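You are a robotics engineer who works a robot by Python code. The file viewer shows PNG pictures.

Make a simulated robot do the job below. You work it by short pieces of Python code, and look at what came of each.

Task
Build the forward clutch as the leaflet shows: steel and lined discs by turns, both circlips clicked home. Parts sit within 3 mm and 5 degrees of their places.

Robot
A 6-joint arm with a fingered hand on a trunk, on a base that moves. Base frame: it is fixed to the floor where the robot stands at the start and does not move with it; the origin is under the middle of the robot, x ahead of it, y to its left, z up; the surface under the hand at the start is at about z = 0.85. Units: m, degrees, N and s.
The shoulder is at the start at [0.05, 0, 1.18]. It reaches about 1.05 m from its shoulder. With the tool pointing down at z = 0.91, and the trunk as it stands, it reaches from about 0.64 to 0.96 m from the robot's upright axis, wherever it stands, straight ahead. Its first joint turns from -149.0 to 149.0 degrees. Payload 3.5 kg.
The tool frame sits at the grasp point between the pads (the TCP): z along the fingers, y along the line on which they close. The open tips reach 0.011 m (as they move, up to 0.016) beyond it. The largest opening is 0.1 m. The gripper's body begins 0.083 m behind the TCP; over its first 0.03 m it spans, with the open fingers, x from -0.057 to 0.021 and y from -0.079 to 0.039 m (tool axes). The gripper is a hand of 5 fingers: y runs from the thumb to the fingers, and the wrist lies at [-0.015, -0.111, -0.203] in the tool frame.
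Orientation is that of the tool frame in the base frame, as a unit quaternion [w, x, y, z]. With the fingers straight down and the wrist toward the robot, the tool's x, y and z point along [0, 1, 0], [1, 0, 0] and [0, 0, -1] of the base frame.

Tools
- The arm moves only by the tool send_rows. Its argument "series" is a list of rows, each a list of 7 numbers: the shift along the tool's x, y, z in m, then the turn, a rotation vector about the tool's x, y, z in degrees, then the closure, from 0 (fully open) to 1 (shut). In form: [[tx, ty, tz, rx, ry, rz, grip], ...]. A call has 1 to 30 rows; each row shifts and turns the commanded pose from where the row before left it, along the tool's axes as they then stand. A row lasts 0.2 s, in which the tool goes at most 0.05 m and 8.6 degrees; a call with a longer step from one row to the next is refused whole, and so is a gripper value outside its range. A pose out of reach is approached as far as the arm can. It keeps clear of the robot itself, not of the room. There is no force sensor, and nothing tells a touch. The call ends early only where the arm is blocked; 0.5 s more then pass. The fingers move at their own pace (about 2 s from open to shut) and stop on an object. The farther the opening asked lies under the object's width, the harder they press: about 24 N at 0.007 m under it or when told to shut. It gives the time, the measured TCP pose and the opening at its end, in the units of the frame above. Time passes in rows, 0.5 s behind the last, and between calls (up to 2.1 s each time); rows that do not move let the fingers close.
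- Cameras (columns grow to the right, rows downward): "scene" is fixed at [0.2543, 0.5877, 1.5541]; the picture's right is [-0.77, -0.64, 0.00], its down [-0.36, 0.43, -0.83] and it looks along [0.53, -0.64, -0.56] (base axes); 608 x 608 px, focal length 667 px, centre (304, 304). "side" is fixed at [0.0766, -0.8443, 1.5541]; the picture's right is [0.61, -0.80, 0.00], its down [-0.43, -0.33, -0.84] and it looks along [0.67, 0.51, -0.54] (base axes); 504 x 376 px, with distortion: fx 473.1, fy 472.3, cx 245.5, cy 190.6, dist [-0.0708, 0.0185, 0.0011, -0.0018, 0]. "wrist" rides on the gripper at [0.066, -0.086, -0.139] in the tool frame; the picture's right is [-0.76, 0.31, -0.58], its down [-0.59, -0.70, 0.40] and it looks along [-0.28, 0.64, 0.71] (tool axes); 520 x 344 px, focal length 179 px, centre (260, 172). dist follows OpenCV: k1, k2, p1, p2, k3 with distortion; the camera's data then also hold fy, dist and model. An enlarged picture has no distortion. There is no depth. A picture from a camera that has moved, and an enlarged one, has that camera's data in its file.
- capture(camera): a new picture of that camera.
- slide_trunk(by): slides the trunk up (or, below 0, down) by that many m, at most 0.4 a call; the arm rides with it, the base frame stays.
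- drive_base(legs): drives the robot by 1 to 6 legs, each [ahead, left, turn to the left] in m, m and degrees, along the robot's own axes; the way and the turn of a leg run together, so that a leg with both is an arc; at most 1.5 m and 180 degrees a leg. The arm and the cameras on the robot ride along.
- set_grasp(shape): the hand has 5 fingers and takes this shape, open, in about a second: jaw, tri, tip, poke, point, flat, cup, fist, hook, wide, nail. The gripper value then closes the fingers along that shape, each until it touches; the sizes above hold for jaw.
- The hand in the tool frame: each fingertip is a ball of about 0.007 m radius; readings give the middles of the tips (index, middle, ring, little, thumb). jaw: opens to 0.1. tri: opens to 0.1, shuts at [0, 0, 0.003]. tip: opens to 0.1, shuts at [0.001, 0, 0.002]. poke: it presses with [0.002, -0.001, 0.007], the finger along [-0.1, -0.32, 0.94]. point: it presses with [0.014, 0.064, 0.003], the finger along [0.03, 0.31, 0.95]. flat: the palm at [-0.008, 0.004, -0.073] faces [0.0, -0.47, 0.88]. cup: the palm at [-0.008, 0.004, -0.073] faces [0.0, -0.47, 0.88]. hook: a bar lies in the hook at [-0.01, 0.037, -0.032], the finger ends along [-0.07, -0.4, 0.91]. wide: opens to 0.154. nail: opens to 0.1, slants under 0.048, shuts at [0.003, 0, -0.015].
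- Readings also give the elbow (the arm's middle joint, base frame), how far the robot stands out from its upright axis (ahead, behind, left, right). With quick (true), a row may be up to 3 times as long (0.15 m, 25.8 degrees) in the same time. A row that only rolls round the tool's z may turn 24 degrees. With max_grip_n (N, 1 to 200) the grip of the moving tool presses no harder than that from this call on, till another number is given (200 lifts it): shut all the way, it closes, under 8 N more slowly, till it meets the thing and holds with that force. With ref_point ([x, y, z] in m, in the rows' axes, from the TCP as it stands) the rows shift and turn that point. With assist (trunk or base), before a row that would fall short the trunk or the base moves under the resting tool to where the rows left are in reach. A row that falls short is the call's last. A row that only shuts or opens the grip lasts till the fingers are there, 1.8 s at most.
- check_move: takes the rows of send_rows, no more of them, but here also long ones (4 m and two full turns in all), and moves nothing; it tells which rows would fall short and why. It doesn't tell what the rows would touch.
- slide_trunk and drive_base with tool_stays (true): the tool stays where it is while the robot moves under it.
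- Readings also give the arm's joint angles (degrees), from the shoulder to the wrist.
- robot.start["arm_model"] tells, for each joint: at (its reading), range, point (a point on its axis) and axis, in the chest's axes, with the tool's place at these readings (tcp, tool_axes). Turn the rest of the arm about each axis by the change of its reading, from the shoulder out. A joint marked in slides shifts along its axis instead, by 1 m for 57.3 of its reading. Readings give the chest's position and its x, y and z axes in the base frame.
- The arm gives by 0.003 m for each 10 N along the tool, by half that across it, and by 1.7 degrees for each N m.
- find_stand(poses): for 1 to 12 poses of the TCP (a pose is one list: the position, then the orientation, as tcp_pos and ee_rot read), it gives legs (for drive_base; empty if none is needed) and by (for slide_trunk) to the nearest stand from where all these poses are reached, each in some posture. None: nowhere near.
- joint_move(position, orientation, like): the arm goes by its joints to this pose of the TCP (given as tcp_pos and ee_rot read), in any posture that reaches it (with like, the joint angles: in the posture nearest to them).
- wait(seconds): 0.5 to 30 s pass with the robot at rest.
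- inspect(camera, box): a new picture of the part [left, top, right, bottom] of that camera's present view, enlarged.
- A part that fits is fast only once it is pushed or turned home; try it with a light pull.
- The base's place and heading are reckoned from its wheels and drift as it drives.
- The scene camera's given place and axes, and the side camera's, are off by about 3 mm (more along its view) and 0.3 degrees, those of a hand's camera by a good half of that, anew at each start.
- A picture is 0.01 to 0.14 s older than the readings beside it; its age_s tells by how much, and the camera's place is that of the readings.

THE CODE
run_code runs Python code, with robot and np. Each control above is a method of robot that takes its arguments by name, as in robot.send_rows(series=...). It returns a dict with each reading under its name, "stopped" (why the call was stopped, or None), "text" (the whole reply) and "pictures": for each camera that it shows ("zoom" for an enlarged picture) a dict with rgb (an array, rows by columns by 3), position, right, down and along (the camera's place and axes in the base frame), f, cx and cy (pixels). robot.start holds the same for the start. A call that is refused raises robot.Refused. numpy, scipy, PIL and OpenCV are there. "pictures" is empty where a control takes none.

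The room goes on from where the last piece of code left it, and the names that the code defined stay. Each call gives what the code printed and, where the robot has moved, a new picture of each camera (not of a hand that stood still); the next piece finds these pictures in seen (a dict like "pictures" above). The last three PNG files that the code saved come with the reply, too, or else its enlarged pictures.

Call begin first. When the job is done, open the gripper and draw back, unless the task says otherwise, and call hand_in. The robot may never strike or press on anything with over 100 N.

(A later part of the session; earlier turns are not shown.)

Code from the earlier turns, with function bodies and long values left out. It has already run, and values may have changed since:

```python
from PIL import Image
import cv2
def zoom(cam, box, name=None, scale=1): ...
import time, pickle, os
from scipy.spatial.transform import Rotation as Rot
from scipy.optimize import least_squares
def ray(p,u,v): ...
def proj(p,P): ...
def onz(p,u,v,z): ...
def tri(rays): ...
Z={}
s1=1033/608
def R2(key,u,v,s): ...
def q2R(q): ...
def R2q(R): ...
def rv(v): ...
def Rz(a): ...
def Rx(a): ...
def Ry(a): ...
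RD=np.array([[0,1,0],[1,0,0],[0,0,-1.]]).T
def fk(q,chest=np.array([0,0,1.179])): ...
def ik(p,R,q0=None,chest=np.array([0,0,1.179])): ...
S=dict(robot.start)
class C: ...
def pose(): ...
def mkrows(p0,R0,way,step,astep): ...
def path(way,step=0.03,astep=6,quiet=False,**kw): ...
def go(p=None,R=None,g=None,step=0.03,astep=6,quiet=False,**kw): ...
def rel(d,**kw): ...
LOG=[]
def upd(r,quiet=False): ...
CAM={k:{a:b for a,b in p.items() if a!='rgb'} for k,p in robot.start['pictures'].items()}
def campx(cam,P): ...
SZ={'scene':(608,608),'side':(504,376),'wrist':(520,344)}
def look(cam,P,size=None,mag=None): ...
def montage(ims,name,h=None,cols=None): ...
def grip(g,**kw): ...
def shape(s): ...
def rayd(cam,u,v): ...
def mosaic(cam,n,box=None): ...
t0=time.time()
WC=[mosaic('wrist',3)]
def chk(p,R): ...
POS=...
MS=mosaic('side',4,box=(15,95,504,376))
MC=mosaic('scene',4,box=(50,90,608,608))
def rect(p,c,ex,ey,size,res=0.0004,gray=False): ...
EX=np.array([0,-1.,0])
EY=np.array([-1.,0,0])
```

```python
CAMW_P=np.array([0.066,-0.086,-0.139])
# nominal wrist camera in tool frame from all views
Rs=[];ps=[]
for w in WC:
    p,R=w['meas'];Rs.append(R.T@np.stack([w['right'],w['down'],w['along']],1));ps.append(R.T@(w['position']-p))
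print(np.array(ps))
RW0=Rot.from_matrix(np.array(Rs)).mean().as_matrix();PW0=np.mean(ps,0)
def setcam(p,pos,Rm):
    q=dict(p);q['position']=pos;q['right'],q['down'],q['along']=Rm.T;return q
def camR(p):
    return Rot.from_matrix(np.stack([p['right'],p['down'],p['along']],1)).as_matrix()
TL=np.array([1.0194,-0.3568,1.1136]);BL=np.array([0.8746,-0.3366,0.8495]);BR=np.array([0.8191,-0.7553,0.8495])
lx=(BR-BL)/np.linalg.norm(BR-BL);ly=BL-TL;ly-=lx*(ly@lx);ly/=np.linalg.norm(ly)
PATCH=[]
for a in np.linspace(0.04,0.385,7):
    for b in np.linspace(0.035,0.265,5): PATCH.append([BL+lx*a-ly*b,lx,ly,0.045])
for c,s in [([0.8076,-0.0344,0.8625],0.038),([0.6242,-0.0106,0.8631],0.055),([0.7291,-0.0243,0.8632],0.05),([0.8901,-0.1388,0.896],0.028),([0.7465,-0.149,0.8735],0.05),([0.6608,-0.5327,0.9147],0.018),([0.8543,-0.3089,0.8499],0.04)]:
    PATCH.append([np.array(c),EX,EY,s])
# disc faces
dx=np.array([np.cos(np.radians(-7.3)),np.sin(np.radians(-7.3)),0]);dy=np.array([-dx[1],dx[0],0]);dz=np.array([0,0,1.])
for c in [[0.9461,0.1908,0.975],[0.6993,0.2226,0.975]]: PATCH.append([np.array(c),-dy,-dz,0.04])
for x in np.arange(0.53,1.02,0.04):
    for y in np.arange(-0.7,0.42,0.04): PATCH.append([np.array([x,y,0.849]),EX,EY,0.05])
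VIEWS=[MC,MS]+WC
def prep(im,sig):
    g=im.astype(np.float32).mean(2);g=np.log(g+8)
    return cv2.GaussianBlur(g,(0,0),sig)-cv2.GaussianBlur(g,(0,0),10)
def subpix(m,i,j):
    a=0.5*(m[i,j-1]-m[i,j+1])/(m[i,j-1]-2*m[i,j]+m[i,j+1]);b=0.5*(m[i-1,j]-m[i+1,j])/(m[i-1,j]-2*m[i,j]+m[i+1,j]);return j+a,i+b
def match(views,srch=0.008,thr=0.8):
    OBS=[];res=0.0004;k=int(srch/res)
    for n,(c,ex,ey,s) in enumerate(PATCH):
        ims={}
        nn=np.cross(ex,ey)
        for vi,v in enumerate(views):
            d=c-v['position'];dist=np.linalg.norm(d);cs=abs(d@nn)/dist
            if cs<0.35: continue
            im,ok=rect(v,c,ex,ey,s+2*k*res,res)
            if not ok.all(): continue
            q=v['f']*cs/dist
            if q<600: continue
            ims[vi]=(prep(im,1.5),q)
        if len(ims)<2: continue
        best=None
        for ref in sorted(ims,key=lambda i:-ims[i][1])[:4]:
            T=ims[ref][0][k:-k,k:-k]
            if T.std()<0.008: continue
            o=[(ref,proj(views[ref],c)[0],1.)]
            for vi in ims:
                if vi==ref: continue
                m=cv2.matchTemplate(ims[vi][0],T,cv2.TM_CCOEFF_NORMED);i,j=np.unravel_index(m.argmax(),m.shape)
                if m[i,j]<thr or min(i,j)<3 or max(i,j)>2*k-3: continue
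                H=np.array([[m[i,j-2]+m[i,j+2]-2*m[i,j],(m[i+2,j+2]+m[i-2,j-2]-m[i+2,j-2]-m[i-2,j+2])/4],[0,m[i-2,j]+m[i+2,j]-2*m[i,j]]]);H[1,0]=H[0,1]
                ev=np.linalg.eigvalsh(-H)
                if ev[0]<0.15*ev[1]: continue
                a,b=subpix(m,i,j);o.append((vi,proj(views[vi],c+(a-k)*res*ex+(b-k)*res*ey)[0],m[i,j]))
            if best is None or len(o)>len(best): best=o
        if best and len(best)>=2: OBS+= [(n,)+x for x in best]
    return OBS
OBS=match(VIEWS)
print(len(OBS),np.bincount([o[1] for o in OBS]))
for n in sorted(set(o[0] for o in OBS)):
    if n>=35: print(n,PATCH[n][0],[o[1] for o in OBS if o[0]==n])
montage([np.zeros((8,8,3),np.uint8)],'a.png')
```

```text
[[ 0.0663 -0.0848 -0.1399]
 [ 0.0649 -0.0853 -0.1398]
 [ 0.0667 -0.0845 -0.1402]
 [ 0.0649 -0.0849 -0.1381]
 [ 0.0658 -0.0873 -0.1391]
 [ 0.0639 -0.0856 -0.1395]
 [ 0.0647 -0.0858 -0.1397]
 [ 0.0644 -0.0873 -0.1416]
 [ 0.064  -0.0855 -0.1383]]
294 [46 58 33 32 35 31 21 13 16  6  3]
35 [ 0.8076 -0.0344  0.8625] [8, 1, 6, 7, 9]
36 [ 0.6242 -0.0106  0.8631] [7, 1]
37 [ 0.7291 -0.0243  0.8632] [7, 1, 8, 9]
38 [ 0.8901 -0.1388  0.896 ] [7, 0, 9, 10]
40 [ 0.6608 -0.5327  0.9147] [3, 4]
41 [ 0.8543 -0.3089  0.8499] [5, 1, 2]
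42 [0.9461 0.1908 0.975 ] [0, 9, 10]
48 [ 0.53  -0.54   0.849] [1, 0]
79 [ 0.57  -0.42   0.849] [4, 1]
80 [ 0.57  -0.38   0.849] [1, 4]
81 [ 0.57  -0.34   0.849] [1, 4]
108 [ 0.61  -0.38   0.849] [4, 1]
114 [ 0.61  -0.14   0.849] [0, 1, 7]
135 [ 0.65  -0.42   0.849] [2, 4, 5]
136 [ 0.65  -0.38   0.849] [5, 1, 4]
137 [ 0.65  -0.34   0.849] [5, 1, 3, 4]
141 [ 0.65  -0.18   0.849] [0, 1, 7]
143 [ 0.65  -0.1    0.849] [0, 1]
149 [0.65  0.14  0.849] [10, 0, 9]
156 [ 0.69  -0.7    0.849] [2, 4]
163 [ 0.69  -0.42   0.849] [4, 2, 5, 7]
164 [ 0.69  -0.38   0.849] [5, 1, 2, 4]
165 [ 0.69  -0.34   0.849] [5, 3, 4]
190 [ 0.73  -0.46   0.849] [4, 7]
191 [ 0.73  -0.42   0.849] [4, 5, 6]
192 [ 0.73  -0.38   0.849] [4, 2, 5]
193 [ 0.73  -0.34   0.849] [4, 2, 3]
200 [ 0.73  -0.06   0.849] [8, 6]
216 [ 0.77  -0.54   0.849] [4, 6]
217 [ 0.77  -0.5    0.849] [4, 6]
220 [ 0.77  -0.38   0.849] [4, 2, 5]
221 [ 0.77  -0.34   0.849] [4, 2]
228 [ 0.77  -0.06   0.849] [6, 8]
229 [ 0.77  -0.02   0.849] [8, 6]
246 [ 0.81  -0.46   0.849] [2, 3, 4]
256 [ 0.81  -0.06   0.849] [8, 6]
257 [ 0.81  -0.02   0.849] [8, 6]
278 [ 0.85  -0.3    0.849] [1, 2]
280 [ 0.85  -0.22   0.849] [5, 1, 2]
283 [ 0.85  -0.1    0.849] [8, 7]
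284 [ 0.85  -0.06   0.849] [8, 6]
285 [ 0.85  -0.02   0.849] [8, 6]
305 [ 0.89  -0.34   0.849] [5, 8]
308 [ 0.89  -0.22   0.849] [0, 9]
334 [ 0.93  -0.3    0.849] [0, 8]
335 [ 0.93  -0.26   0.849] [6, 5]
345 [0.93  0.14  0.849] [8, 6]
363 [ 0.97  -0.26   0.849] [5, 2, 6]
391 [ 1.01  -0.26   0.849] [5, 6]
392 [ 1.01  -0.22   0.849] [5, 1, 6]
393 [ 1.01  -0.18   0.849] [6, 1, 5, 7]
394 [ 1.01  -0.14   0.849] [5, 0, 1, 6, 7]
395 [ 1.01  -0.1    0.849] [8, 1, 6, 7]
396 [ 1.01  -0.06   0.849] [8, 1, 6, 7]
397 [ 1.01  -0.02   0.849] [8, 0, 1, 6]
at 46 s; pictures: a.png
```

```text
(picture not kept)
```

```python
for w in WC:
    p,R=w['cmd'];Rm=camR(w)@RW0.T
    print(np.round((w['position']-R@CAMW_P-p)*1000,1),np.round(Rot.from_matrix(Rm@R.T).as_rotvec(degrees=True),2),np.round((w['meas'][0]-p)*1000,1))
from scipy.sparse import lil_matrix
RAW=[MC,MS]+WC
def mkviews(x):
    out=[]
    for i in range(2):
        v=RAW[i];out.append(setcam(v,v['position']+x[6*i:6*i+3]*1e-3,rv(x[6*i+3:6*i+6])@camR(v)))
    for j,w in enumerate(WC):
        p,R=w['cmd'];e=x[21+6*j:27+6*j]
        Rt=rv(e[3:])@R;pt=p+(x[18:21]+e[:3])*1e-3
        out.append(setcam(w,pt+Rt@(CAMW_P+x[12:15]*1e-3),Rt@rv(x[15:18])@RW0))
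    return out
NX=21+6*len(WC)
def ba(OBS,x0=None):
    ids=sorted(set(o[0] for o in OBS));im={n:i for i,n in enumerate(ids)}
    oi=np.array([im[o[0]] for o in OBS]);ov=np.array([o[1] for o in OBS]);uv=np.array([o[2] for o in OBS])
    P0=np.array([PATCH[n][0] for n in ids])
    sig=np.array([0.2 if n<35 else 0.35 if n<44 else 0.6 for n in ids])
    offs=np.mean([l[3]-l[1] for l in LOG[4:]],0)*1000
    def f(y,ret=False):
        x=y[:NX];P=P0+y[NX:].reshape(-1,3)*1e-3;V=mkviews(x);r=np.zeros((len(OBS),2))
        for vi,v in enumerate(V):
            m=ov==vi
            if m.any():
                Q=P[oi[m]];r[m]=(proj(v,Q)-uv[m])*((Q-v['position'])@v['along']/v['f']*1000)[:,None]
        if ret: return r,P
        r=r/sig[oi][:,None];nr=np.linalg.norm(r,axis=1,keepdims=True)+1e-9
        r=r*np.sqrt(4*np.log1p(nr**2/4))/nr
        pr=[x[0:3]/3,x[3:6]/.3,x[6:9]/3,x[9:12]/.3,x[12:15]/2,x[15:18]/.2,(x[18:21]-offs)/0.3,(x[21:].reshape(-1,6)/np.array([.4,.4,.4,.08,.08,.08])).ravel(),y[NX:]/10]
        return np.r_[r.ravel(),np.concatenate(pr)]
    s=least_squares(f,np.r_[x0 if x0 is not None else np.zeros(NX),np.zeros(P0.size)],max_nfev=25)
    r,P=f(s.x,True)
    cov=np.linalg.inv(s.jac.T@s.jac)
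    return s.x[:NX],dict(zip(ids,P)),r,np.sqrt(np.diag(cov))[:NX]
X,PP,r,sd=ba(OBS)
print(X[:21].reshape(-1,3));print(sd[:21].reshape(-1,3));print(X[21:].reshape(-1,6))
print(np.percentile(np.linalg.norm(r,axis=1),[50,75,90]))
print([(n,np.round(PP[n],4)) for n in PP if 35<=n<44]);print(np.sort([round(PP[n][2],4) for n in PP if n>=44]))
```

```text
[-0.8 -2.2  0.2] [0.08 0.05 0.01] [-2.2 -2.3 -0.9]
[-0.4 -3.   0.9] [-0.04  0.01 -0.15] [-0.9 -2.   0.1]
[-0.3 -1.6  0.8] [-0.24 -0.03 -0.37] [-1.6 -0.4  0.1]
[ 0.5 -2.5  0.4] [-0.14  0.12  0.04] [ 0.1 -1.   1.3]
[-2.  -1.7  1.1] [-0.    0.25 -0.11] [-1.7 -1.4  0.3]
[-1.1 -2.2  1.1] [-0.08 -0.08 -0.14] [-1.3 -0.3  0.8]
[-0.1 -0.5  1.3] [-0.07  0.1  -0.24] [-0.8 -0.1  0.7]
[-0.9 -1.7  1.5] [-0.18  0.16 -0.18] [-0.7 -0.6 -1.2]
[-2.3 -2.8 -0.4] [-0.05 -0.12  0.17] [-1.  -1.1  0.5]
[[-1.3553 -2.6431 -4.7314]
 [-0.2481 -0.1359  0.0485]
 [-3.0896 -0.2088 -2.3923]
 [ 0.0776 -0.0465 -0.0285]
 [ 0.3225  0.8638  4.2509]
 [-0.0596  0.0435  0.0823]
 [-1.5273 -1.1434  0.258 ]]
[[1.3659 1.0193 1.4739]
 [0.0454 0.0719 0.0516]
 [1.2983 1.1441 1.4028]
 [0.0496 0.0847 0.0562]
 [0.3987 0.4349 0.9245]
 [0.0653 0.053  0.0539]
 [0.2878 0.2875 0.2973]]
[[ 0.1317 -0.2892 -0.907   0.0671  0.146   0.0305]
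 [-0.3082 -0.3629  0.1723 -0.0648 -0.0105 -0.0456]
 [ 0.0968  0.26    0.1141 -0.0801 -0.0585 -0.0693]
 [ 0.5548  0.0104  0.154  -0.0835  0.0229  0.0966]
 [-0.3183  0.242  -0.1534  0.0383  0.0445  0.0141]
 [-0.0923 -0.3782  0.201  -0.0767 -0.0205 -0.044 ]
 [ 0.2174  0.2947  0.2103  0.0349 -0.0425 -0.0396]
 [-0.2346 -0.2242 -0.1159 -0.0545  0.0458 -0.0408]
 [ 0.3643  0.2972  0.1559  0.0132 -0.0693  0.0826]]
[0.0813 0.147  0.2168]
[(35, array([ 0.807 , -0.0336,  0.8642])), (36, array([ 0.6244, -0.0096,  0.8645])), (37, array([ 0.7272, -0.023 ,  0.8646])), (38, array([ 0.8846, -0.135 ,  0.8976])), (40, array([ 0.6605, -0.5294,  0.9144])), (41, array([ 0.8532, -0.3069,  0.8489])), (42, array([0.9451, 0.1869, 0.9748]))]
[0.8475 0.8478 0.8479 0.8479 0.848  0.848  0.8481 0.8481 0.8483 0.8485 0.8492 0.8501 0.8502 0.8502 0.8503 0.8504 0.8504 0.8504 0.8505 0.8505 0.8505
 0.8505 0.8505 0.8505 0.8506 0.8506 0.8507 0.8507 0.8508 0.8508 0.8508 0.8512 0.8513 0.8514 0.8514 0.852  0.8521 0.8521 0.8556 0.8602 0.8618 0.8622
 0.8624 0.8625 0.8629 0.8634 0.8639 0.8643]
at 46 s; pictures: none, as the robot has not moved
```

```python
POS=[([0.74,-0.45,1.10],Rz(-30)@Ry(-40)@RD),([0.70,-0.38,1.05],Rz(-20)@Rx(-45)@RD),([0.72,-0.25,1.05],Rx(45)@RD),([0.70,-0.22,1.05],Rz(50)@Ry(45)@RD)]
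for p,R in POS: print(p,chk(p,R),np.array(p)+R@[-0.015,-0.111,-0.203],np.array(p)+R@CAMW_P)
```

```text
[0.74, -0.45, 1.1] (array([ 35.6,  90.3,   0. ,   7.5,  22.3, -14.5, -22.9]), 0.0) [ 0.5459 -0.3552  1.1842] [ 0.6386 -0.3152  1.1512]
[0.7, -0.38, 1.05] (array([ 20.1,  92.2,   0. ,   8.6, -43.8, -54.5,  -2. ]), 0.0) [ 0.6412 -0.2171  1.2041] [ 0.6688 -0.2144  1.1016]
[0.72, -0.25, 1.05] (array([ 35.8,  90.2,   0. ,  12.1,  55.1, -81.1, -24.6]), 0.0) [ 0.609  -0.4041  1.1829] [ 0.634  -0.3016  1.195 ]
[0.7, -0.22, 1.05] (array([  14.3,   97.2,    0. ,   14.5,   -7.3, -100.6,  -65.5]), 0.0) [ 0.7533 -0.1798  1.272 ] [ 0.6735 -0.1489  1.2091]
at 46 s; pictures: none, as the robot has not moved
```

```python
for p,R in POS:
    go(p,R)
    WC.append(mosaic('wrist',3,box=(0,0,335,344)))
RAW=[MC,MS]+WC;NX=21+6*len(WC)
X=np.r_[X,np.zeros(NX-len(X))]
def ba(OBS,x0=None):
    ids=sorted(set(o[0] for o in OBS));im={n:i for i,n in enumerate(ids)}
    oi=np.array([im[o[0]] for o in OBS]);ov=np.array([o[1] for o in OBS]);uv=np.array([o[2] for o in OBS])
    P0=np.array([PATCH[n][0] for n in ids])
    sig=np.array([0.15 if n<35 else 0.3 if n<44 else 0.4 for n in ids])
    offs=np.mean([l[3]-l[1] for l in LOG[4:]],0)*1000
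    def f(y,ret=False):
        x=y[:NX];P=P0+y[NX:].reshape(-1,3)*1e-3;V=mkviews(x);r=np.zeros((len(OBS),2))
        for vi,v in enumerate(V):
            m=ov==vi
            if m.any():
                Q=P[oi[m]];r[m]=(proj(v,Q)-uv[m])*((Q-v['position'])@v['along']/v['f']*1000)[:,None]
        if ret: return r,P
        r=r/sig[oi][:,None];nr=np.linalg.norm(r,axis=1,keepdims=True)+1e-9
        r=r*np.sqrt(4*np.log1p(nr**2/4))/nr
        pr=[x[0:3]/3,x[3:6]/.3,x[6:9]/3,x[9:12]/.3,x[12:15]/2,x[15:18]/.2,(x[18:21]-offs)/0.3,(x[21:].reshape(-1,6)/np.array([.4,.4,.4,.1,.1,.1])).ravel(),y[NX:]/300]
        return np.r_[r.ravel(),np.concatenate(pr)]
    s=least_squares(f,np.r_[x0 if x0 is not None else np.zeros(NX),np.zeros(P0.size)],max_nfev=25)
    r,P=f(s.x,True)
    cov=np.linalg.inv(s.jac.T@s.jac)
    return s.x[:NX],dict(zip(ids,P)),r,np.sqrt(np.diag(cov))[:NX]
for n in PP:
    if n<44: PATCH[n][0]=PP[n]
OBS=match(mkviews(X),srch=0.006,thr=0.78)
print(len(OBS),np.bincount([o[1] for o in OBS]))
X,PP,r,sd=ba(OBS,X)
print(X[:21].reshape(-1,3));print(sd[:21].reshape(-1,3));print(X[21:].reshape(-1,6))
print(np.percentile(np.linalg.norm(r,axis=1),[50,75,90]))
print([(n,np.round(PP[n],4)) for n in PP if 35<=n<44]);print(np.sort([round(PP[n][2],4) for n in PP if n>=44]))
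montage([np.zeros((8,8,3),np.uint8)],'a.png')
```

```text
t 48.3 p [ 0.7385 -0.45    1.1004] err mm [-1.5  0.   0.4] rot err [-0.13  0.06 -0.05] gap 0.0105 q [35.8, 90.4, 0.0, 7.3, 22.8, -14.6, -23.5] 
t 51.5 p [ 0.6998 -0.3793  1.0491] err mm [-0.2  0.7 -0.9] rot err [ 0.36 -0.08  0.18] gap 0.0105 q [20.4, 92.3, 0.0, 8.5, -43.2, -54.2, -2.5] 
t 55.1 p [ 0.7187 -0.2519  1.0497] err mm [-1.3 -1.9 -0.3] rot err [0.15 0.07 0.03] gap 0.0105 q [36.0, 90.3, 0.0, 12.0, 55.0, -81.4, -24.6] 
t 57.6 p [ 0.7064 -0.2309  1.0488] err mm [  6.4 -10.9  -1.2] rot err [ 17.9   -6.63 -18.83] gap 0.0105 q [22.0, 97.5, 0.0, 14.9, 12.6, -99.5, -51.8] 
382 [52 61 35 37 39 36 21 14 14  5  3 30 28  7]
[[-0.1901 -3.306  -2.7075]
 [-0.2739 -0.1508  0.0107]
 [-2.4535  0.4522  0.1092]
 [ 0.0833 -0.0595 -0.0351]
 [ 0.3404  0.6347  1.0271]
 [-0.0556  0.0603  0.067 ]
 [-1.2354 -1.4048  0.2159]]
[[1.1044 0.9764 1.0832]
 [0.0399 0.0583 0.0428]
 [1.0216 0.9368 0.9882]
 [0.0421 0.0646 0.045 ]
 [0.3134 0.3353 0.4145]
 [0.0541 0.0474 0.0461]
 [0.2975 0.2973 0.2974]]
[[ 0.1275 -0.198  -0.8172  0.0938  0.1374  0.0634]
 [-0.512  -0.1396  0.235  -0.0894 -0.0135 -0.0876]
 [-0.2427  0.4573  0.0421 -0.1281 -0.0356 -0.1309]
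 [ 0.4562  0.0402  0.2922 -0.1188  0.0477  0.0674]
 [-0.2691  0.2654  0.0916  0.0543  0.0804 -0.0315]
 [-0.1736 -0.3896  0.2879 -0.1275 -0.0523 -0.0812]
 [ 0.112   0.2675  0.2973  0.0025 -0.0497 -0.0601]
 [-0.2031 -0.2899 -0.028  -0.0881  0.0601 -0.029 ]
 [ 0.2671  0.0968  0.1059 -0.0198 -0.0825  0.0737]
 [-0.0424  0.2147  0.1938 -0.1107  0.0436  0.038 ]
 [ 0.6617 -0.4942 -0.5767  0.2198 -0.0558  0.0435]
 [-0.1344  0.2201 -0.0786  0.0196  0.0424  0.1049]
 [ 0.     -0.     -0.     -0.     -0.      0.    ]]
[0.0497 0.0913 0.1501]
[(35, array([ 0.8069, -0.0339,  0.8678])), (36, array([ 0.6244, -0.0099,  0.8678])), (37, array([ 0.7272, -0.0234,  0.8682])), (38, array([ 0.8847, -0.1356,  0.9007])), (40, array([ 0.6604, -0.5298,  0.9184])), (41, array([ 0.8531, -0.3068,  0.8523])), (42, array([0.9445, 0.1864, 0.9787]))]
[0.8514 0.8516 0.8516 0.8516 0.8517 0.8517 0.8517 0.8517 0.8518 0.8518 0.8525 0.8533 0.8533 0.8535 0.8536 0.8537 0.8538 0.8538 0.8538 0.8538 0.8539
 0.8539 0.8539 0.8539 0.8539 0.8539 0.8539 0.854  0.854  0.854  0.8541 0.8541 0.8541 0.8541 0.8543 0.8543 0.8544 0.8544 0.8544 0.8544 0.8546 0.8548
 0.8549 0.8549 0.855  0.8553 0.8554 0.8557 0.8655 0.8671 0.8676 0.8678 0.8678 0.8682 0.8697 0.8701]
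at 58 s; pictures: scene, wrist, side, a.png
```

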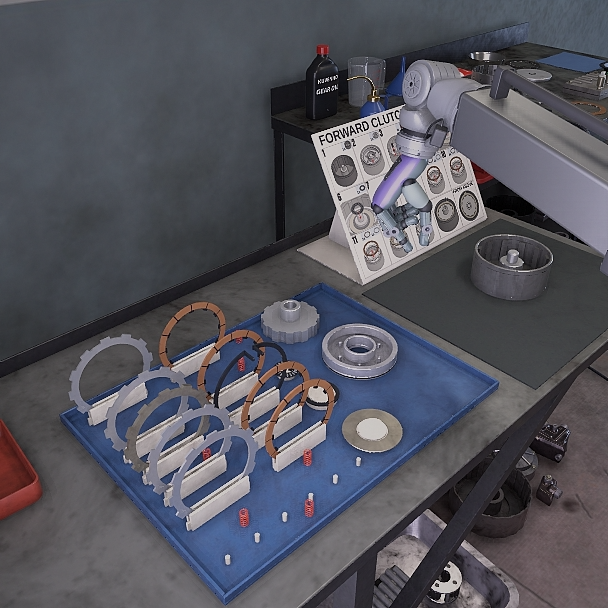

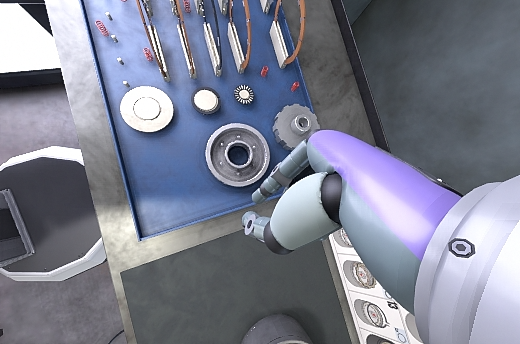

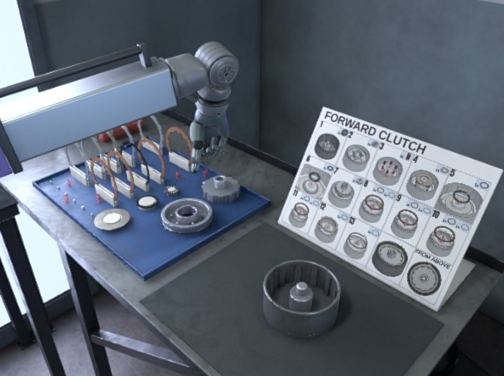

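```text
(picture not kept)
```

```python
print(S['text']); print(S.keys())
```

```text
t: 57.6
tcp_pos: [0.7064, -0.2309, 1.0488]
ee_rot: [-0.185, 0.449, 0.856, -0.176]
finger_gap: 0.0105
shape: tip
fingertips: [[0.0008, 0.0119, 0.0035], [-0.0092, -0.0116, -0.0319], [-0.0225, -0.0172, -0.041], [-0.0337, -0.016, -0.0492], [0.0006, -0.0132, 0.0036]]
joint angles: [22.0, 97.5, 0.0, 14.9, 12.6, -99.5, -51.8]
elbow: [0.6392, -0.2388, 1.266]
out of reach, approached as far as the arm can: row 11 (row 11: the arm would meet the robot's body; short by 0.001 m and 3.0 degrees)
joints allow a turn about the tool's z of: [140.0, 0.0]
trunk travel left (down, up): [-0.675, 0.035]
robot x, y, heading: [-0.001, -0.0005, 0.3]
stands out: [0.794, 0.31, 0.31, 0.33]
chest position: [0.001, 0.0003, 1.1787]
chest axes: [[1.0, -0.0001, -0.001], [0.0001, 1.0, -0.0001], [0.001, 0.0001, 1.0]]
dict_keys(['stopped', 'text', 't', 'tcp_pos', 'ee_rot', 'finger_gap', 'shape', 'fingertips', 'joint angles', 'elbow', 'trunk travel left (down, up)', 'robot x, y, heading', 'stands out', 'chest position', 'chest axes', 'pictures', 'arm_model', "joints allow a turn about the tool's z of", 'out of reach, approached as far as the arm can'])
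at 58 s; pictures: none, as the robot has not moved
```

```python
WC=WC[:-1];RAW=[MC,MS]+WC;NX=21+6*len(WC);X=X[:NX]
OBS=[o for o in OBS if o[1]<len(RAW)]
VW=mkviews(X)
PW=CAMW_P+X[12:15]*1e-3;RW=rv(X[15:18])@RW0
FIX={'scene':(VW[0]['position'],camR(VW[0])),'side':(VW[1]['position'],camR(VW[1]))}
for k in FIX: CAM[k]=setcam(CAM[k],*FIX[k])
def fixcam(z):
    if z['cam']=='wrist':
        p,R=z['cmd'];return setcam(z,p+R@PW,R@RW)
    return setcam(z,*FIX[z['cam']])
def campx(cam,P):
    p=setcam(CAM['wrist'],C.p+C.R@PW,C.R@RW) if cam=='wrist' else CAM[cam]
    uv=proj(p,P)[0]
    if 'dist' in p:
        x=(uv[0]-p['cx'])/p['f'];y=(uv[1]-p['cy'])/p['fy'];k1,k2,p1,p2,k3=p['dist'];r2=x*x+y*y
        k=1+k1*r2+k2*r2*r2
        uv=np.array([p['cx']+p['f']*(x*k+2*p1*x*y+p2*(r2+2*x*x)),p['cy']+p['fy']*(y*k+p1*(r2+2*y*y)+2*p2*x*y)])
    return uv,p
_look=look
def look(cam,P,size=None,mag=None): return fixcam(_look(cam,P,size,mag))
C.p,C.R=pose()
r=robot.check_move(series=mkrows(C.p,C.R,[(np.array([0.70,-0.28,1.06]),RD,0.9)],0.03,6)[0]);print(r)
r=robot.check_move(series=mkrows(C.p,C.R,[(np.array([0.70,-0.22,1.05]),Rz(50)@Ry(45)@RD,0.9)],0.03,6)[0]);print(r)
```

```text
{'stopped': None, 'text': 'every row is in reach\nfingertips at the last pose, as now bent (base frame): [[0.711, -0.279, 1.058], [0.688, -0.289, 1.093], [0.682, -0.303, 1.102], [0.683, -0.313, 1.11], [0.686, -0.28, 1.058]]', 'every row is in reach': '', 'fingertips at the last pose, as now bent (base frame)': [[0.711, -0.279, 1.058], [0.688, -0.289, 1.093], [0.682, -0.303, 1.102], [0.683, -0.313, 1.11], [0.686, -0.28, 1.058]], 'pictures': {}}
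{'stopped': None, 'text': "would fall short: row 1, 2, 3, 4, 5 (row 1: the arm would meet the robot's body; short by 0.003 m and 5.0 degrees; no clear posture reaches the last pose from here; it does with the base 0.0 m ahead and -0.3 to the left; it does with the tool turned by [-7.0, -8.0, 11.0] degrees about the base axes; with assist the robot looks for a place from which the rows are in reach)\nfingertips at the last pose, as now bent (base frame): [[0.702, -0.214, 1.041], [0.715, -0.214, 1.082], [0.727, -0.221, 1.092], [0.739, -0.223, 1.097], [0.691, -0.228, 1.058]]", 'would fall short': "row 1, 2, 3, 4, 5 (row 1: the arm would meet the robot's body; short by 0.003 m and 5.0 degrees; no clear posture reaches the last pose from here; it does with the base 0.0 m ahead and -0.3 to the left; it does with the tool turned by [-7.0, -8.0, 11.0] degrees about the base axes; with assist the robot looks for a place from which the rows are in reach)", 'fingertips at the last pose, as now bent (base frame)': [[0.702, -0.214, 1.041], [0.715, -0.214, 1.082], [0.727, -0.221, 1.092], [0.739, -0.223, 1.097], [0.691, -0.228, 1.058]], 'pictures': {}}
at 58 s; pictures: scene, wrist, side
```

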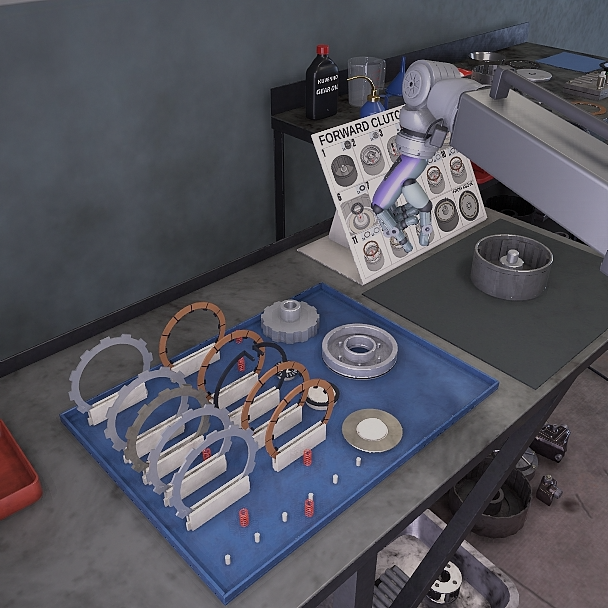

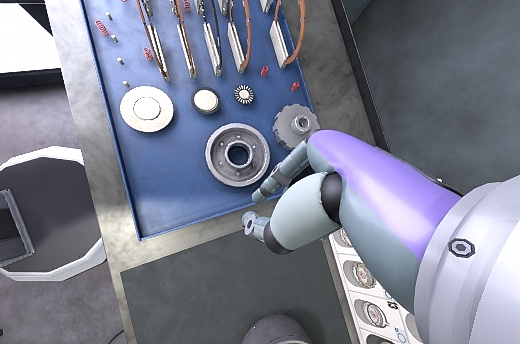

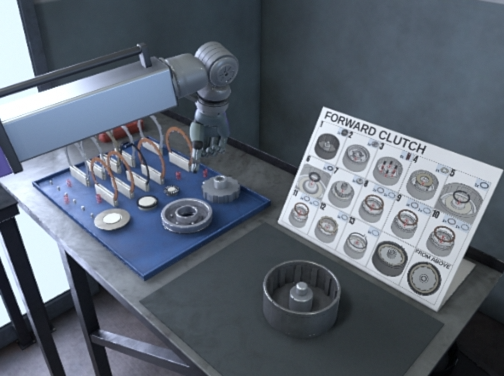

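```python
def path(way,step=0.03,astep=6,quiet=False,check=True,**kw):
    rows,poses=mkrows(C.p,C.R,way,step,astep)
    for i in range(0,len(rows),30):
        if check:
            c=robot.check_move(series=rows[i:i+30])
            if 'would fall short' in c: print(c['text']); raise RuntimeError('would fall short')
        r=robot.send_rows(series=rows[i:i+30],**kw)
        C.p,C.R,C.g=poses[min(i+29,len(rows)-1)]
        upd(r,quiet or i+30<len(rows))
        if r.get('stopped') or any('out of reach' in k for k in r):
            print(r['text']); raise RuntimeError('stopped')
    return r
# reference templates
TEMPL=[]
for n in PP:
    os_=[o for o in OBS if o[0]==n]
    if (n>=35 and n<44 and n!=41) or len(os_)<2: continue
    if n>=44 and not 0.85<PP[n][2]<0.856: continue
    ref=os_[0][1];c,ex,ey,s=PATCH[n]
    TEMPL.append((PP[n],ex,ey,s,ref,n<35))
def locate(z,srch=0.006,thr=0.75,verbose=True):
    res=0.0004;k=int(srch/res);v=z
    for it in range(2):
        Ps=[];uvs=[];ws=[]
        for c,ex,ey,s,ref,leaf in TEMPL:
            d=c-v['position'];cs=abs(d@np.cross(ex,ey))/np.linalg.norm(d)
            if cs<0.3 or d@v['along']<0.03: continue
            uv=proj(v,c)[0]
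            if not(0<uv[0]<v['rgb'].shape[1] and 0<uv[1]<v['rgb'].shape[0]): continue
            im,ok=rect(v,c,ex,ey,s+2*k*res,res)
            if not ok.all(): continue
            T=prep(rect(VW[ref],c,ex,ey,s+2*k*res,res)[0],1.5)[k:-k,k:-k]
            m=cv2.matchTemplate(prep(im,1.5),T,cv2.TM_CCOEFF_NORMED);i,j=np.unravel_index(m.argmax(),m.shape)
            if m[i,j]<thr or min(i,j)<1 or max(i,j)>2*k-1: continue
            a,b=subpix(m,i,j);Ps.append(c);uvs.append(proj(v,c+(a-k)*res*ex+(b-k)*res*ey)[0]);ws.append(0.15 if leaf else 0.35)
        if len(Ps)<4: print('locate: few',len(Ps));return z
        Ps=np.array(Ps);uvs=np.array(uvs);ws=np.array(ws)
        def mk(x): return setcam(z,z['position']+x[:3]*1e-3,rv(x[3:])@camR(z))
        def f(x):
            w=mk(x);return np.r_[((proj(w,Ps)-uvs)*((Ps-w['position'])@w['along']/w['f']*1000/ws)[:,None]).ravel(),x[:3]/(srch*500),x[3:]/(srch*100)]
        s=least_squares(f,np.zeros(6),loss='cauchy',f_scale=2);v=mk(s.x)
    Rt=camR(v)@RW.T;pt=v['position']-Rt@PW
    v['tool']=(pt,Rt)
    if verbose: print('locate n',len(Ps),'res',np.round(np.median(abs(s.fun[:-6])),2),'tool-cmd mm',np.round((pt-z['cmd'][0])*1000,2),'deg',np.round(Rot.from_matrix(Rt@z['cmd'][1].T).as_rotvec(degrees=True),2))
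    return v
def wfull(n=2,srch=0.006): return locate(fixcam(mosaic('wrist',n,box=(0,0,335,344))),srch)
go([0.72,-0.40,1.06],Rz(-30)@RD)
w=wfull(2,0.012)
go([0.70,-0.45,1.05],Rz(-20)@RD)
w=wfull(2,0.012)
montage([np.zeros((8,8,3),np.uint8)],'a.png')
```

```text
t 60.6 p [ 0.72   -0.4001  1.0608] err mm [ 0.  -0.1  0.8] rot err [0.34 0.33 0.  ] gap 0.0105 q [32.3, 97.3, 0.0, 11.1, 1.7, -60.6, -2.6] 
locate n 38 res 0.2 tool-cmd mm [-0.66 -0.29  0.81] deg [ 0.23  0.18 -0.02]
t 61.4 p [ 0.6982 -0.4494  1.0507] err mm [-1.8  0.6  0.7] rot err [-0.07  0.09  0.05] gap 0.0105 q [38.3, 96.2, 0.0, 12.0, 12.4, -61.3, -21.0] 
locate n 33 res 0.19 tool-cmd mm [-1.69  0.11  0.49] deg [-0.1   0.16  0.08]
at 61 s; pictures: scene, wrist, side, a.png
```

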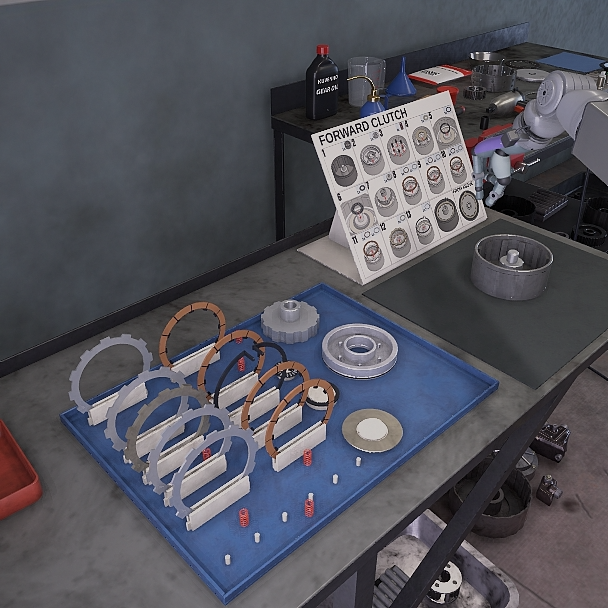

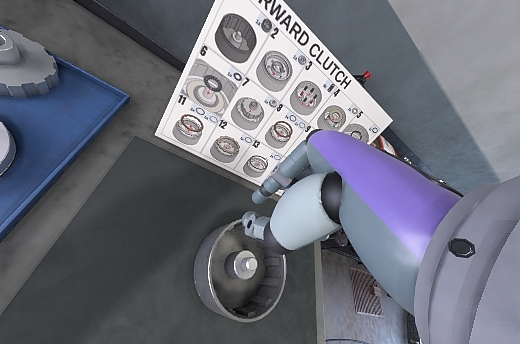

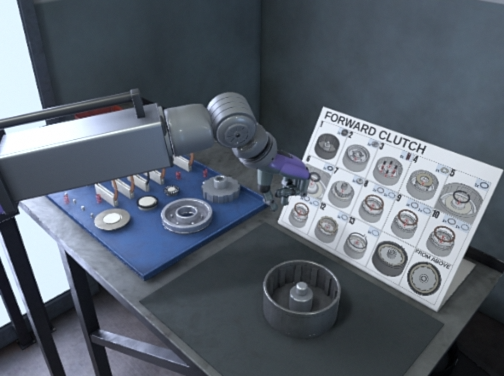

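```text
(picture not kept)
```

```python
C.p=C.p+np.array([-0.0011,-0.0001,0.0006])
import matplotlib
matplotlib.use('Agg');import matplotlib.pyplot as plt
```

```text
Traceback (most recent call last):
  File "code22", line 3, in <module>
    import matplotlib
ModuleNotFoundError: No module named 'matplotlib'
at 61 s; pictures: none, as the robot has not moved
```

```python
def gradim(v,sig=1.0):
    if 'gx' not in v:
        g=cv2.GaussianBlur(np.log(v['rgb'].astype(np.float32).mean(2)+15),(0,0),sig)
        v['gx']=cv2.Sobel(g,cv2.CV_32F,1,0)/8;v['gy']=cv2.Sobel(g,cv2.CV_32F,0,1)/8
    return v['gx'],v['gy']
def profmap(views,c,rs,zs,n=96):
    th=np.arange(n)*2*np.pi/n;out=np.zeros((len(zs),len(rs)))
    e=np.stack([np.cos(th),np.sin(th),0*th],-1);t=np.stack([-np.sin(th),np.cos(th),0*th],-1)
    for v in views:
        gx,gy=gradim(v)
        for i,z in enumerate(zs):
            P=np.array([c[0],c[1],z])+rs[:,None,None]*e[None]
            uv=proj(v,P.reshape(-1,3)).reshape(len(rs),n,2);tt=proj(v,(P+t*1e-4).reshape(-1,3)).reshape(len(rs),n,2)-uv
            tt/=np.linalg.norm(tt,axis=-1,keepdims=True);u=(uv-0.5).astype(np.float32)
            g=cv2.remap(gx,u[...,0],u[...,1],cv2.INTER_LINEAR)*tt[...,1]-cv2.remap(gy,u[...,0],u[...,1],cv2.INTER_LINEAR)*tt[...,0]
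            out[i]+=np.sqrt(np.abs(np.clip(g,-.1,.1).reshape(len(rs),-1,4).mean(2))).mean(1)
    return out/len(views)
def showprof(m,rs,zs,k=3):
    a=(m-np.percentile(m,30))/(m.max()-np.percentile(m,30));im=cv2.applyColorMap((a.clip(0,1)*255).astype(np.uint8),cv2.COLORMAP_INFERNO)[::-1,:,::-1]
    im=np.ascontiguousarray(cv2.resize(im,None,fx=k,fy=k,interpolation=cv2.INTER_CUBIC))
    for r in np.arange(0,0.1,0.005):
        x=int(((r-rs[0])/(rs[1]-rs[0])+.5)*k);cv2.line(im,(x,0),(x,8),(255,255,255));cv2.putText(im,'%d'%round(r*1000),(x-8,20),0,0.4,(255,255,255))
    for z in np.arange(0.85,1,0.005):
        y=int(((zs[-1]-z)/(zs[1]-zs[0])+.5)*k);cv2.line(im,(0,y),(8,y),(255,255,255));cv2.putText(im,'%d'%round(z*1000),(10,y+4),0,0.4,(255,255,255))
    return im
def peaks(m,rs,zs,n=14):
    from scipy.ndimage import maximum_filter
    I=np.argwhere(m==maximum_filter(m,5));I=sorted(I,key=lambda i:-m[i[0],i[1]])[:n]
    return [(round(rs[j]*1000,1),round(zs[i]*1000,1),round(m[i,j],3)) for i,j in I]
from scipy.optimize import minimize
def refine(views,c,circs):
    def f(x): return -sum(profmap(views,c[:2]+x[:2]*1e-3,np.array([r+x[2+2*i]*1e-3]),[z+x[3+2*i]*1e-3])[0,0] for i,(r,z) in enumerate(circs))
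    n=2+2*len(circs)
    s=minimize(f,np.zeros(n),method='Nelder-Mead',options=dict(initial_simplex=np.vstack([np.zeros(n),np.eye(n)*.4]),xatol=.02,fatol=1e-5))
    return c[:2]+s.x[:2]*1e-3,[(round(r*1000+s.x[2+2*i],2),round(z*1000+s.x[3+2*i],2)) for i,(r,z) in enumerate(circs)]
DV=[VW[i] for i in [0,1,2,3,4]]+[w]
DC=np.array([0.6604,-0.5298])
rs=np.arange(0.002,0.075,0.00025);zs=np.arange(0.85,0.93,0.00025)
m=profmap(DV,DC,rs,zs);print(peaks(m,rs,zs,20))
Image.fromarray(showprof(m,rs,zs)).save('a.png')
```

```text
[(np.float64(69.3), np.float64(920.7), np.float64(0.225)), (np.float64(22.3), np.float64(904.7), np.float64(0.194)), (np.float64(22.3), np.float64(903.5), np.float64(0.192)), (np.float64(21.5), np.float64(903.0), np.float64(0.192)), (np.float64(20.0), np.float64(906.0), np.float64(0.191)), (np.float64(69.5), np.float64(915.5), np.float64(0.191)), (np.float64(68.0), np.float64(925.5), np.float64(0.19)), (np.float64(67.8), np.float64(927.5), np.float64(0.188)), (np.float64(70.3), np.float64(913.2), np.float64(0.188)), (np.float64(2.0), np.float64(870.7), np.float64(0.187)), (np.float64(23.8), np.float64(901.0), np.float64(0.186)), (np.float64(66.0), np.float64(923.7), np.float64(0.186)), (np.float64(64.8), np.float64(919.2), np.float64(0.184)), (np.float64(65.0), np.float64(920.0), np.float64(0.183)), (np.float64(10.3), np.float64(922.0), np.float64(0.183)), (np.float64(2.0), np.float64(872.0), np.float64(0.181)), (np.float64(66.5), np.float64(917.2), np.float64(0.18)), (np.float64(68.8), np.float64(912.0), np.float64(0.179)), (np.float64(67.0), np.float64(916.2), np.float64(0.178)), (np.float64(66.5), np.float64(914.5), np.float64(0.178))]
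at 61 s; pictures: a.png
```

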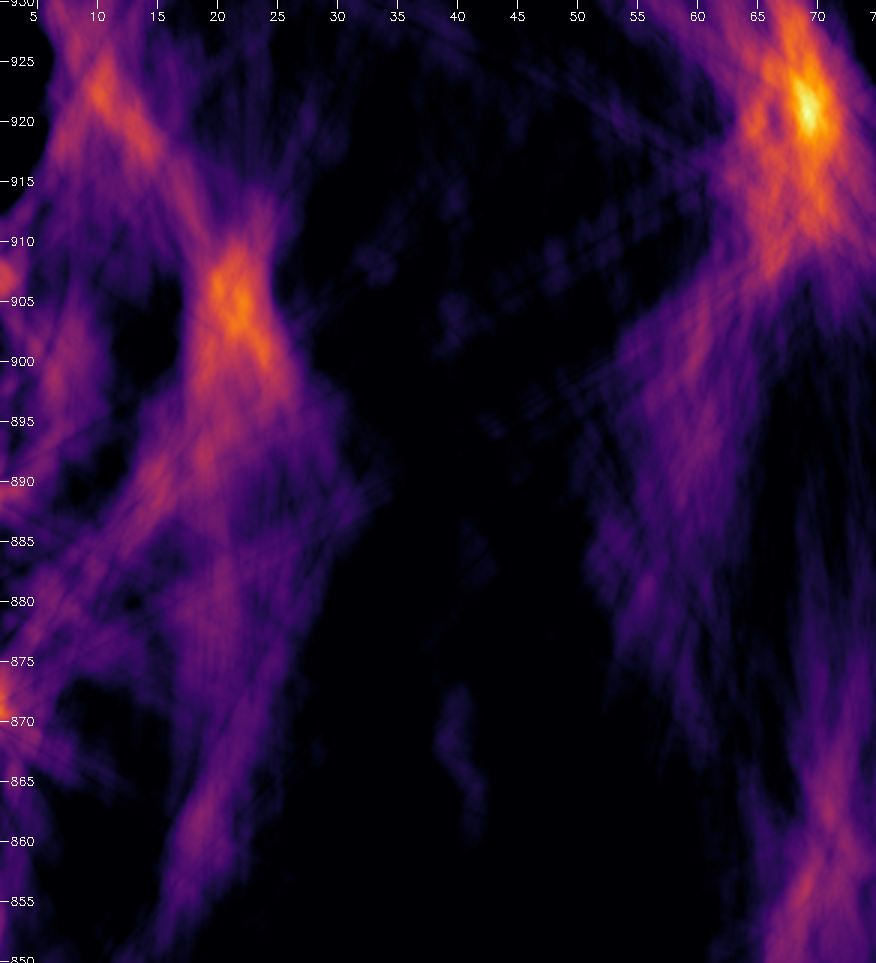

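```python
for k in Z:
    Z[k]['cam']='scene' if 'scene' in k else 'side';Z[k]=fixcam(Z[k])
print('shaft top',tri([R2('drum_scene',532,342,s1),R2('drum_side',475,290,2)]))
def circ(c,r,z=None,n=120,N=None):
    th=np.linspace(0,2*np.pi,n+1)
    c=np.array([c[0],c[1],c[2] if z is None else z])
    if N is None: a,b=np.array([1.,0,0]),np.array([0,1.,0])
    else:
        N=np.array(N)/np.linalg.norm(N);a=np.cross(N,[0.3,0.5,0.1]);a/=np.linalg.norm(a);b=np.cross(N,a)
    return c+r*np.cos(th)[:,None]*a+r*np.sin(th)[:,None]*b
COL=[(255,60,60),(60,255,60),(255,255,0),(0,255,255),(255,0,255),(255,150,0),(120,160,255),(255,255,255)]
def crop(v,P,size,out=600,gain=1):
    # virtual camera looking at P, z-up
    P=np.array(P,float);a=P-v['position'];d=np.linalg.norm(a);a/=d
    up=np.array([0,0,1.]) if a[2]>-0.93 else np.array([1.,0,0])
    r=np.cross(a,up);r/=np.linalg.norm(r);dn=np.cross(a,r)
    sx,sy=(size,size) if np.isscalar(size) else size
    res=sx/out
    im,ok=rect(v,P,r,dn,(sx,sy),res)
    if gain!=1: im=(255*(im/255.)**(1/gain)).astype(np.uint8)
    return dict(rgb=im,position=v['position'],right=r,down=dn,along=a,f=d/res,cx=im.shape[1]/2,cy=im.shape[0]/2,cam=v.get('cam'))
def over(v,curves=(),pts=()):
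    im=v['rgb'].copy()
    for i,P in enumerate(curves):
        for u in proj(v,P): cv2.circle(im,(int((u[0]-.5)*16),int((u[1]-.5)*16)),10,COL[i%8],-1,cv2.LINE_AA,4)
    for i,P in enumerate(pts):
        u=proj(v,P)[0];cv2.drawMarker(im,(int(u[0]),int(u[1])),COL[i%8],cv2.MARKER_CROSS,9,1)
    return im
DC=tri([R2('drum_scene',532,342,s1),R2('drum_side',475,290,2)])[0][:2]
DV=[Z['drum_scene'],Z['drum_side']]+[VW[i] for i in [2,3,4]]+[w]
m=profmap(DV,DC,rs,zs)
def peaks(m,rs,zs,n=14):
    from scipy.ndimage import maximum_filter
    I=np.argwhere(m==maximum_filter(m,5));I=sorted(I,key=lambda i:-m[i[0],i[1]])[:n]
    return ' '.join('(%.1f,%.1f:%.2f)'%(rs[j]*1000,zs[i]*1000,m[i,j]) for i,j in I)
print(peaks(m,rs,zs,20))
Image.fromarray(showprof(m,rs,zs)).save('a.png')
```

```text
shaft top (array([ 0.6586, -0.5332,  0.9201]), [0.0001029236190743213, 0.00010292361907450725])
(22.3,899.2:0.29) (68.0,919.5:0.29) (72.5,919.5:0.29) (10.5,918.5:0.28) (8.3,920.2:0.26) (68.3,911.2:0.20) (72.5,856.5:0.20) (69.8,909.2:0.20) (73.3,912.0:0.19) (73.0,862.0:0.19) (73.5,911.0:0.19) (67.0,915.7:0.19) (67.3,914.7:0.19) (73.0,859.0:0.19) (72.0,853.7:0.18) (22.5,892.2:0.18) (22.8,891.2:0.18) (69.8,923.5:0.18) (69.8,924.2:0.18) (66.3,911.0:0.17)
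at 61 s; pictures: a.png
```

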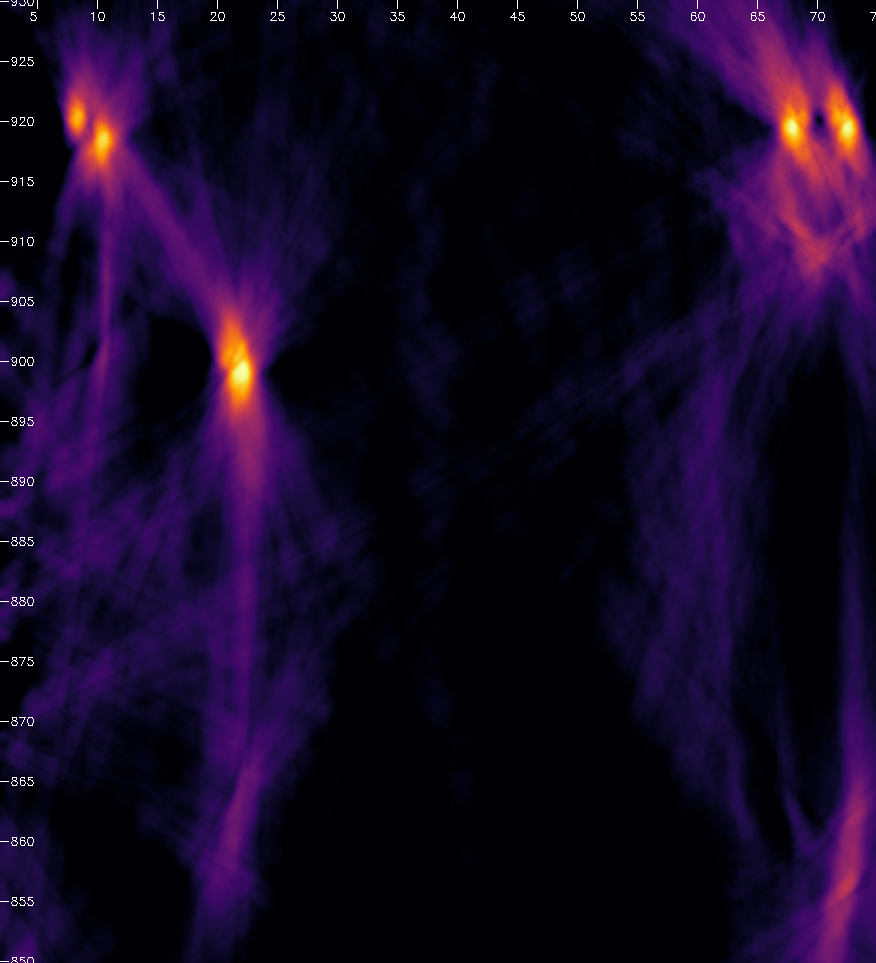

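```python
PC={}
for n,a,b in [('hub',(288,145),(718,257)),('piston',(687,372),(541,431)),('retainer',(758,853),(147,466)),('circlip',(467,648),(334,375)),('bearing',(270,510),(461,315))]:
    PC[n]=tri([R2('t_scene',*a,s1),R2('t_side',*b,2)])[0]
PC['bearing']=PP[35];PC['circlip']=PP[37]
TV=[Z['t_scene'],Z['t_side']]+[VW[i] for i in [6,7,8]]
ims=[]
for n,circs,rm,zm in [('piston',[(0.06,0.877)],0.065,0.885),('hub',[(0.0165,0.9)],0.055,0.905),('retainer',[(0.044,0.866)],0.05,0.875),('circlip',[(0.029,0.866)],0.035,0.875),('bearing',[(0.02,0.866)],0.025,0.875)]:
    c=PC[n][:2]
    rs=np.arange(0.005,rm,0.00025);zs=np.arange(0.852,zm,0.00025)
    for it in range(2):
        m=profmap(TV,c,rs,zs)
        pk=[tuple(float(t)/1000 for t in s.strip('()').split(':')[0].split(',')) for s in peaks(m,rs,zs,2).split()]
        c,cc=refine(TV,c,pk)
    m=profmap(TV,c,rs,zs);print(n,c,peaks(m,rs,zs,9));PC[n]=c
    ims.append(showprof(m,rs,zs,2))
H=max(i.shape[0] for i in ims)
pad=lambda i,H:np.pad(i,((H-i.shape[0],0),(0,4),(0,0)))
a=np.hstack([pad(i,H) for i in ims[:2]]);b=np.hstack([pad(i,190) for i in ims[2:]])
Image.fromarray(np.vstack([a,np.pad(b,((0,0),(0,a.shape[1]-b.shape[1]),(0,0)))])).save('a.png')
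```

```text
piston [ 0.744  -0.1514] (22.5,878.5:0.31) (27.0,878.0:0.30) (62.5,876.2:0.29) (53.8,876.5:0.28) (22.0,860.7:0.25) (21.5,862.7:0.24) (21.8,857.5:0.24) (21.5,865.0:0.23) (23.0,856.2:0.22)
hub [ 0.8872 -0.1408] (10.8,900.5:0.31) (11.8,902.0:0.28) (17.0,901.5:0.25) (18.0,900.2:0.25) (51.0,877.5:0.22) (51.0,876.7:0.22) (48.5,878.5:0.21) (5.5,890.7:0.21) (6.0,891.7:0.21)
retainer [ 0.6218 -0.0129] (43.3,866.2:0.20) (21.0,868.2:0.19) (23.0,867.0:0.16) (22.3,866.2:0.15) (44.0,860.5:0.12) (44.3,858.5:0.12) (47.0,862.7:0.11) (45.0,853.2:0.11) (42.3,875.0:0.10)
circlip [ 0.7259 -0.026 ] (20.5,868.0:0.29) (29.5,866.5:0.19) (29.3,867.2:0.19) (21.3,860.5:0.19) (23.5,860.7:0.18) (25.5,857.0:0.17) (29.0,860.7:0.17) (29.0,859.7:0.17) (29.3,854.7:0.17)
bearing [ 0.8072 -0.0341] (10.8,865.7:0.27) (10.5,860.2:0.24) (12.3,859.2:0.23) (11.5,858.5:0.23) (11.0,857.5:0.23) (9.8,858.2:0.23) (13.3,869.2:0.22) (9.8,857.2:0.22) (10.0,854.5:0.22)
at 61 s; pictures: a.png
```

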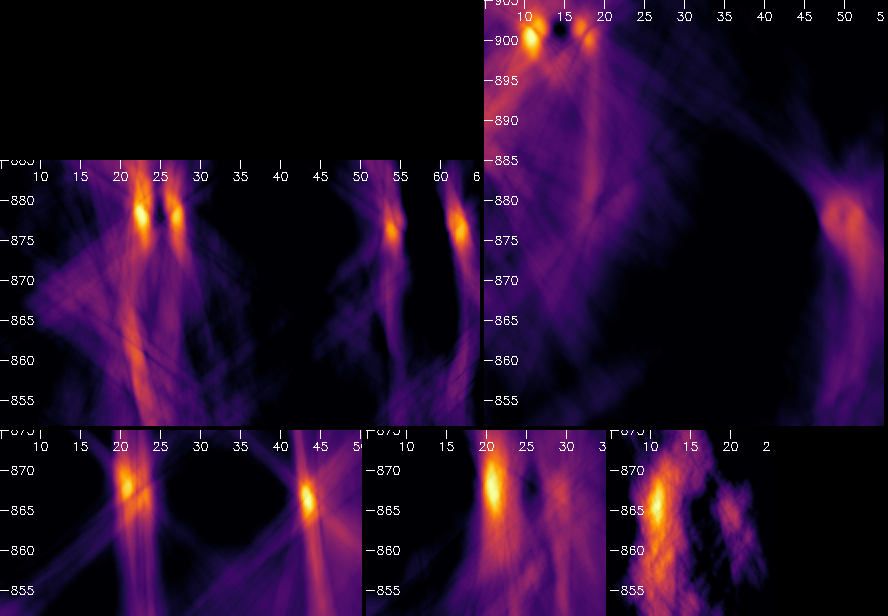

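```python
def grid(v,c,ex,ey,size,res,rads=(),gain=1,tick=0.01):
    im=rect(v,c,ex,ey,size,res)[0].copy()
    if gain!=1: im=(255*(im/255.)**(1/gain)).astype(np.uint8)
    H,W=im.shape[:2];cx,cy=(W-1)/2,(H-1)/2
    for i,r in enumerate(rads):
        for t in np.arange(0,360,3): cv2.circle(im,(int((cx+r/res*np.cos(np.radians(t)))*16),int((cy+r/res*np.sin(np.radians(t)))*16)),9,COL[i%8],-1,cv2.LINE_AA,4)
    cv2.drawMarker(im,(int(cx+.5),int(cy+.5)),(255,0,0),cv2.MARKER_CROSS,9,1)
    for k in range(-30,31):
        x=int(cx+k*tick/res+.5);y=int(cy+k*tick/res+.5)
        cv2.line(im,(x,0),(x,5),(255,255,0));cv2.line(im,(0,y),(5,y),(255,255,0))
    return im
def top(v,c,z,size,res=0.00025,**kw): return grid(v,[c[0],c[1],z],EX,EY,size,res,**kw)
montage([top(VW[6],PC['piston'],0.868,0.15,rads=[0.035]),top(VW[8],PC['hub'],0.878,0.15,rads=[0.0485,0.052]),top(VW[2],DC,0.9112,0.15,rads=[0.063,0.0675],gain=1.6),top(VW[8],(PC['circlip']+PC['bearing'])/2,0.867,0.15)],'a.png',600,2)
```

```text
at 61 s; pictures: a.png
```

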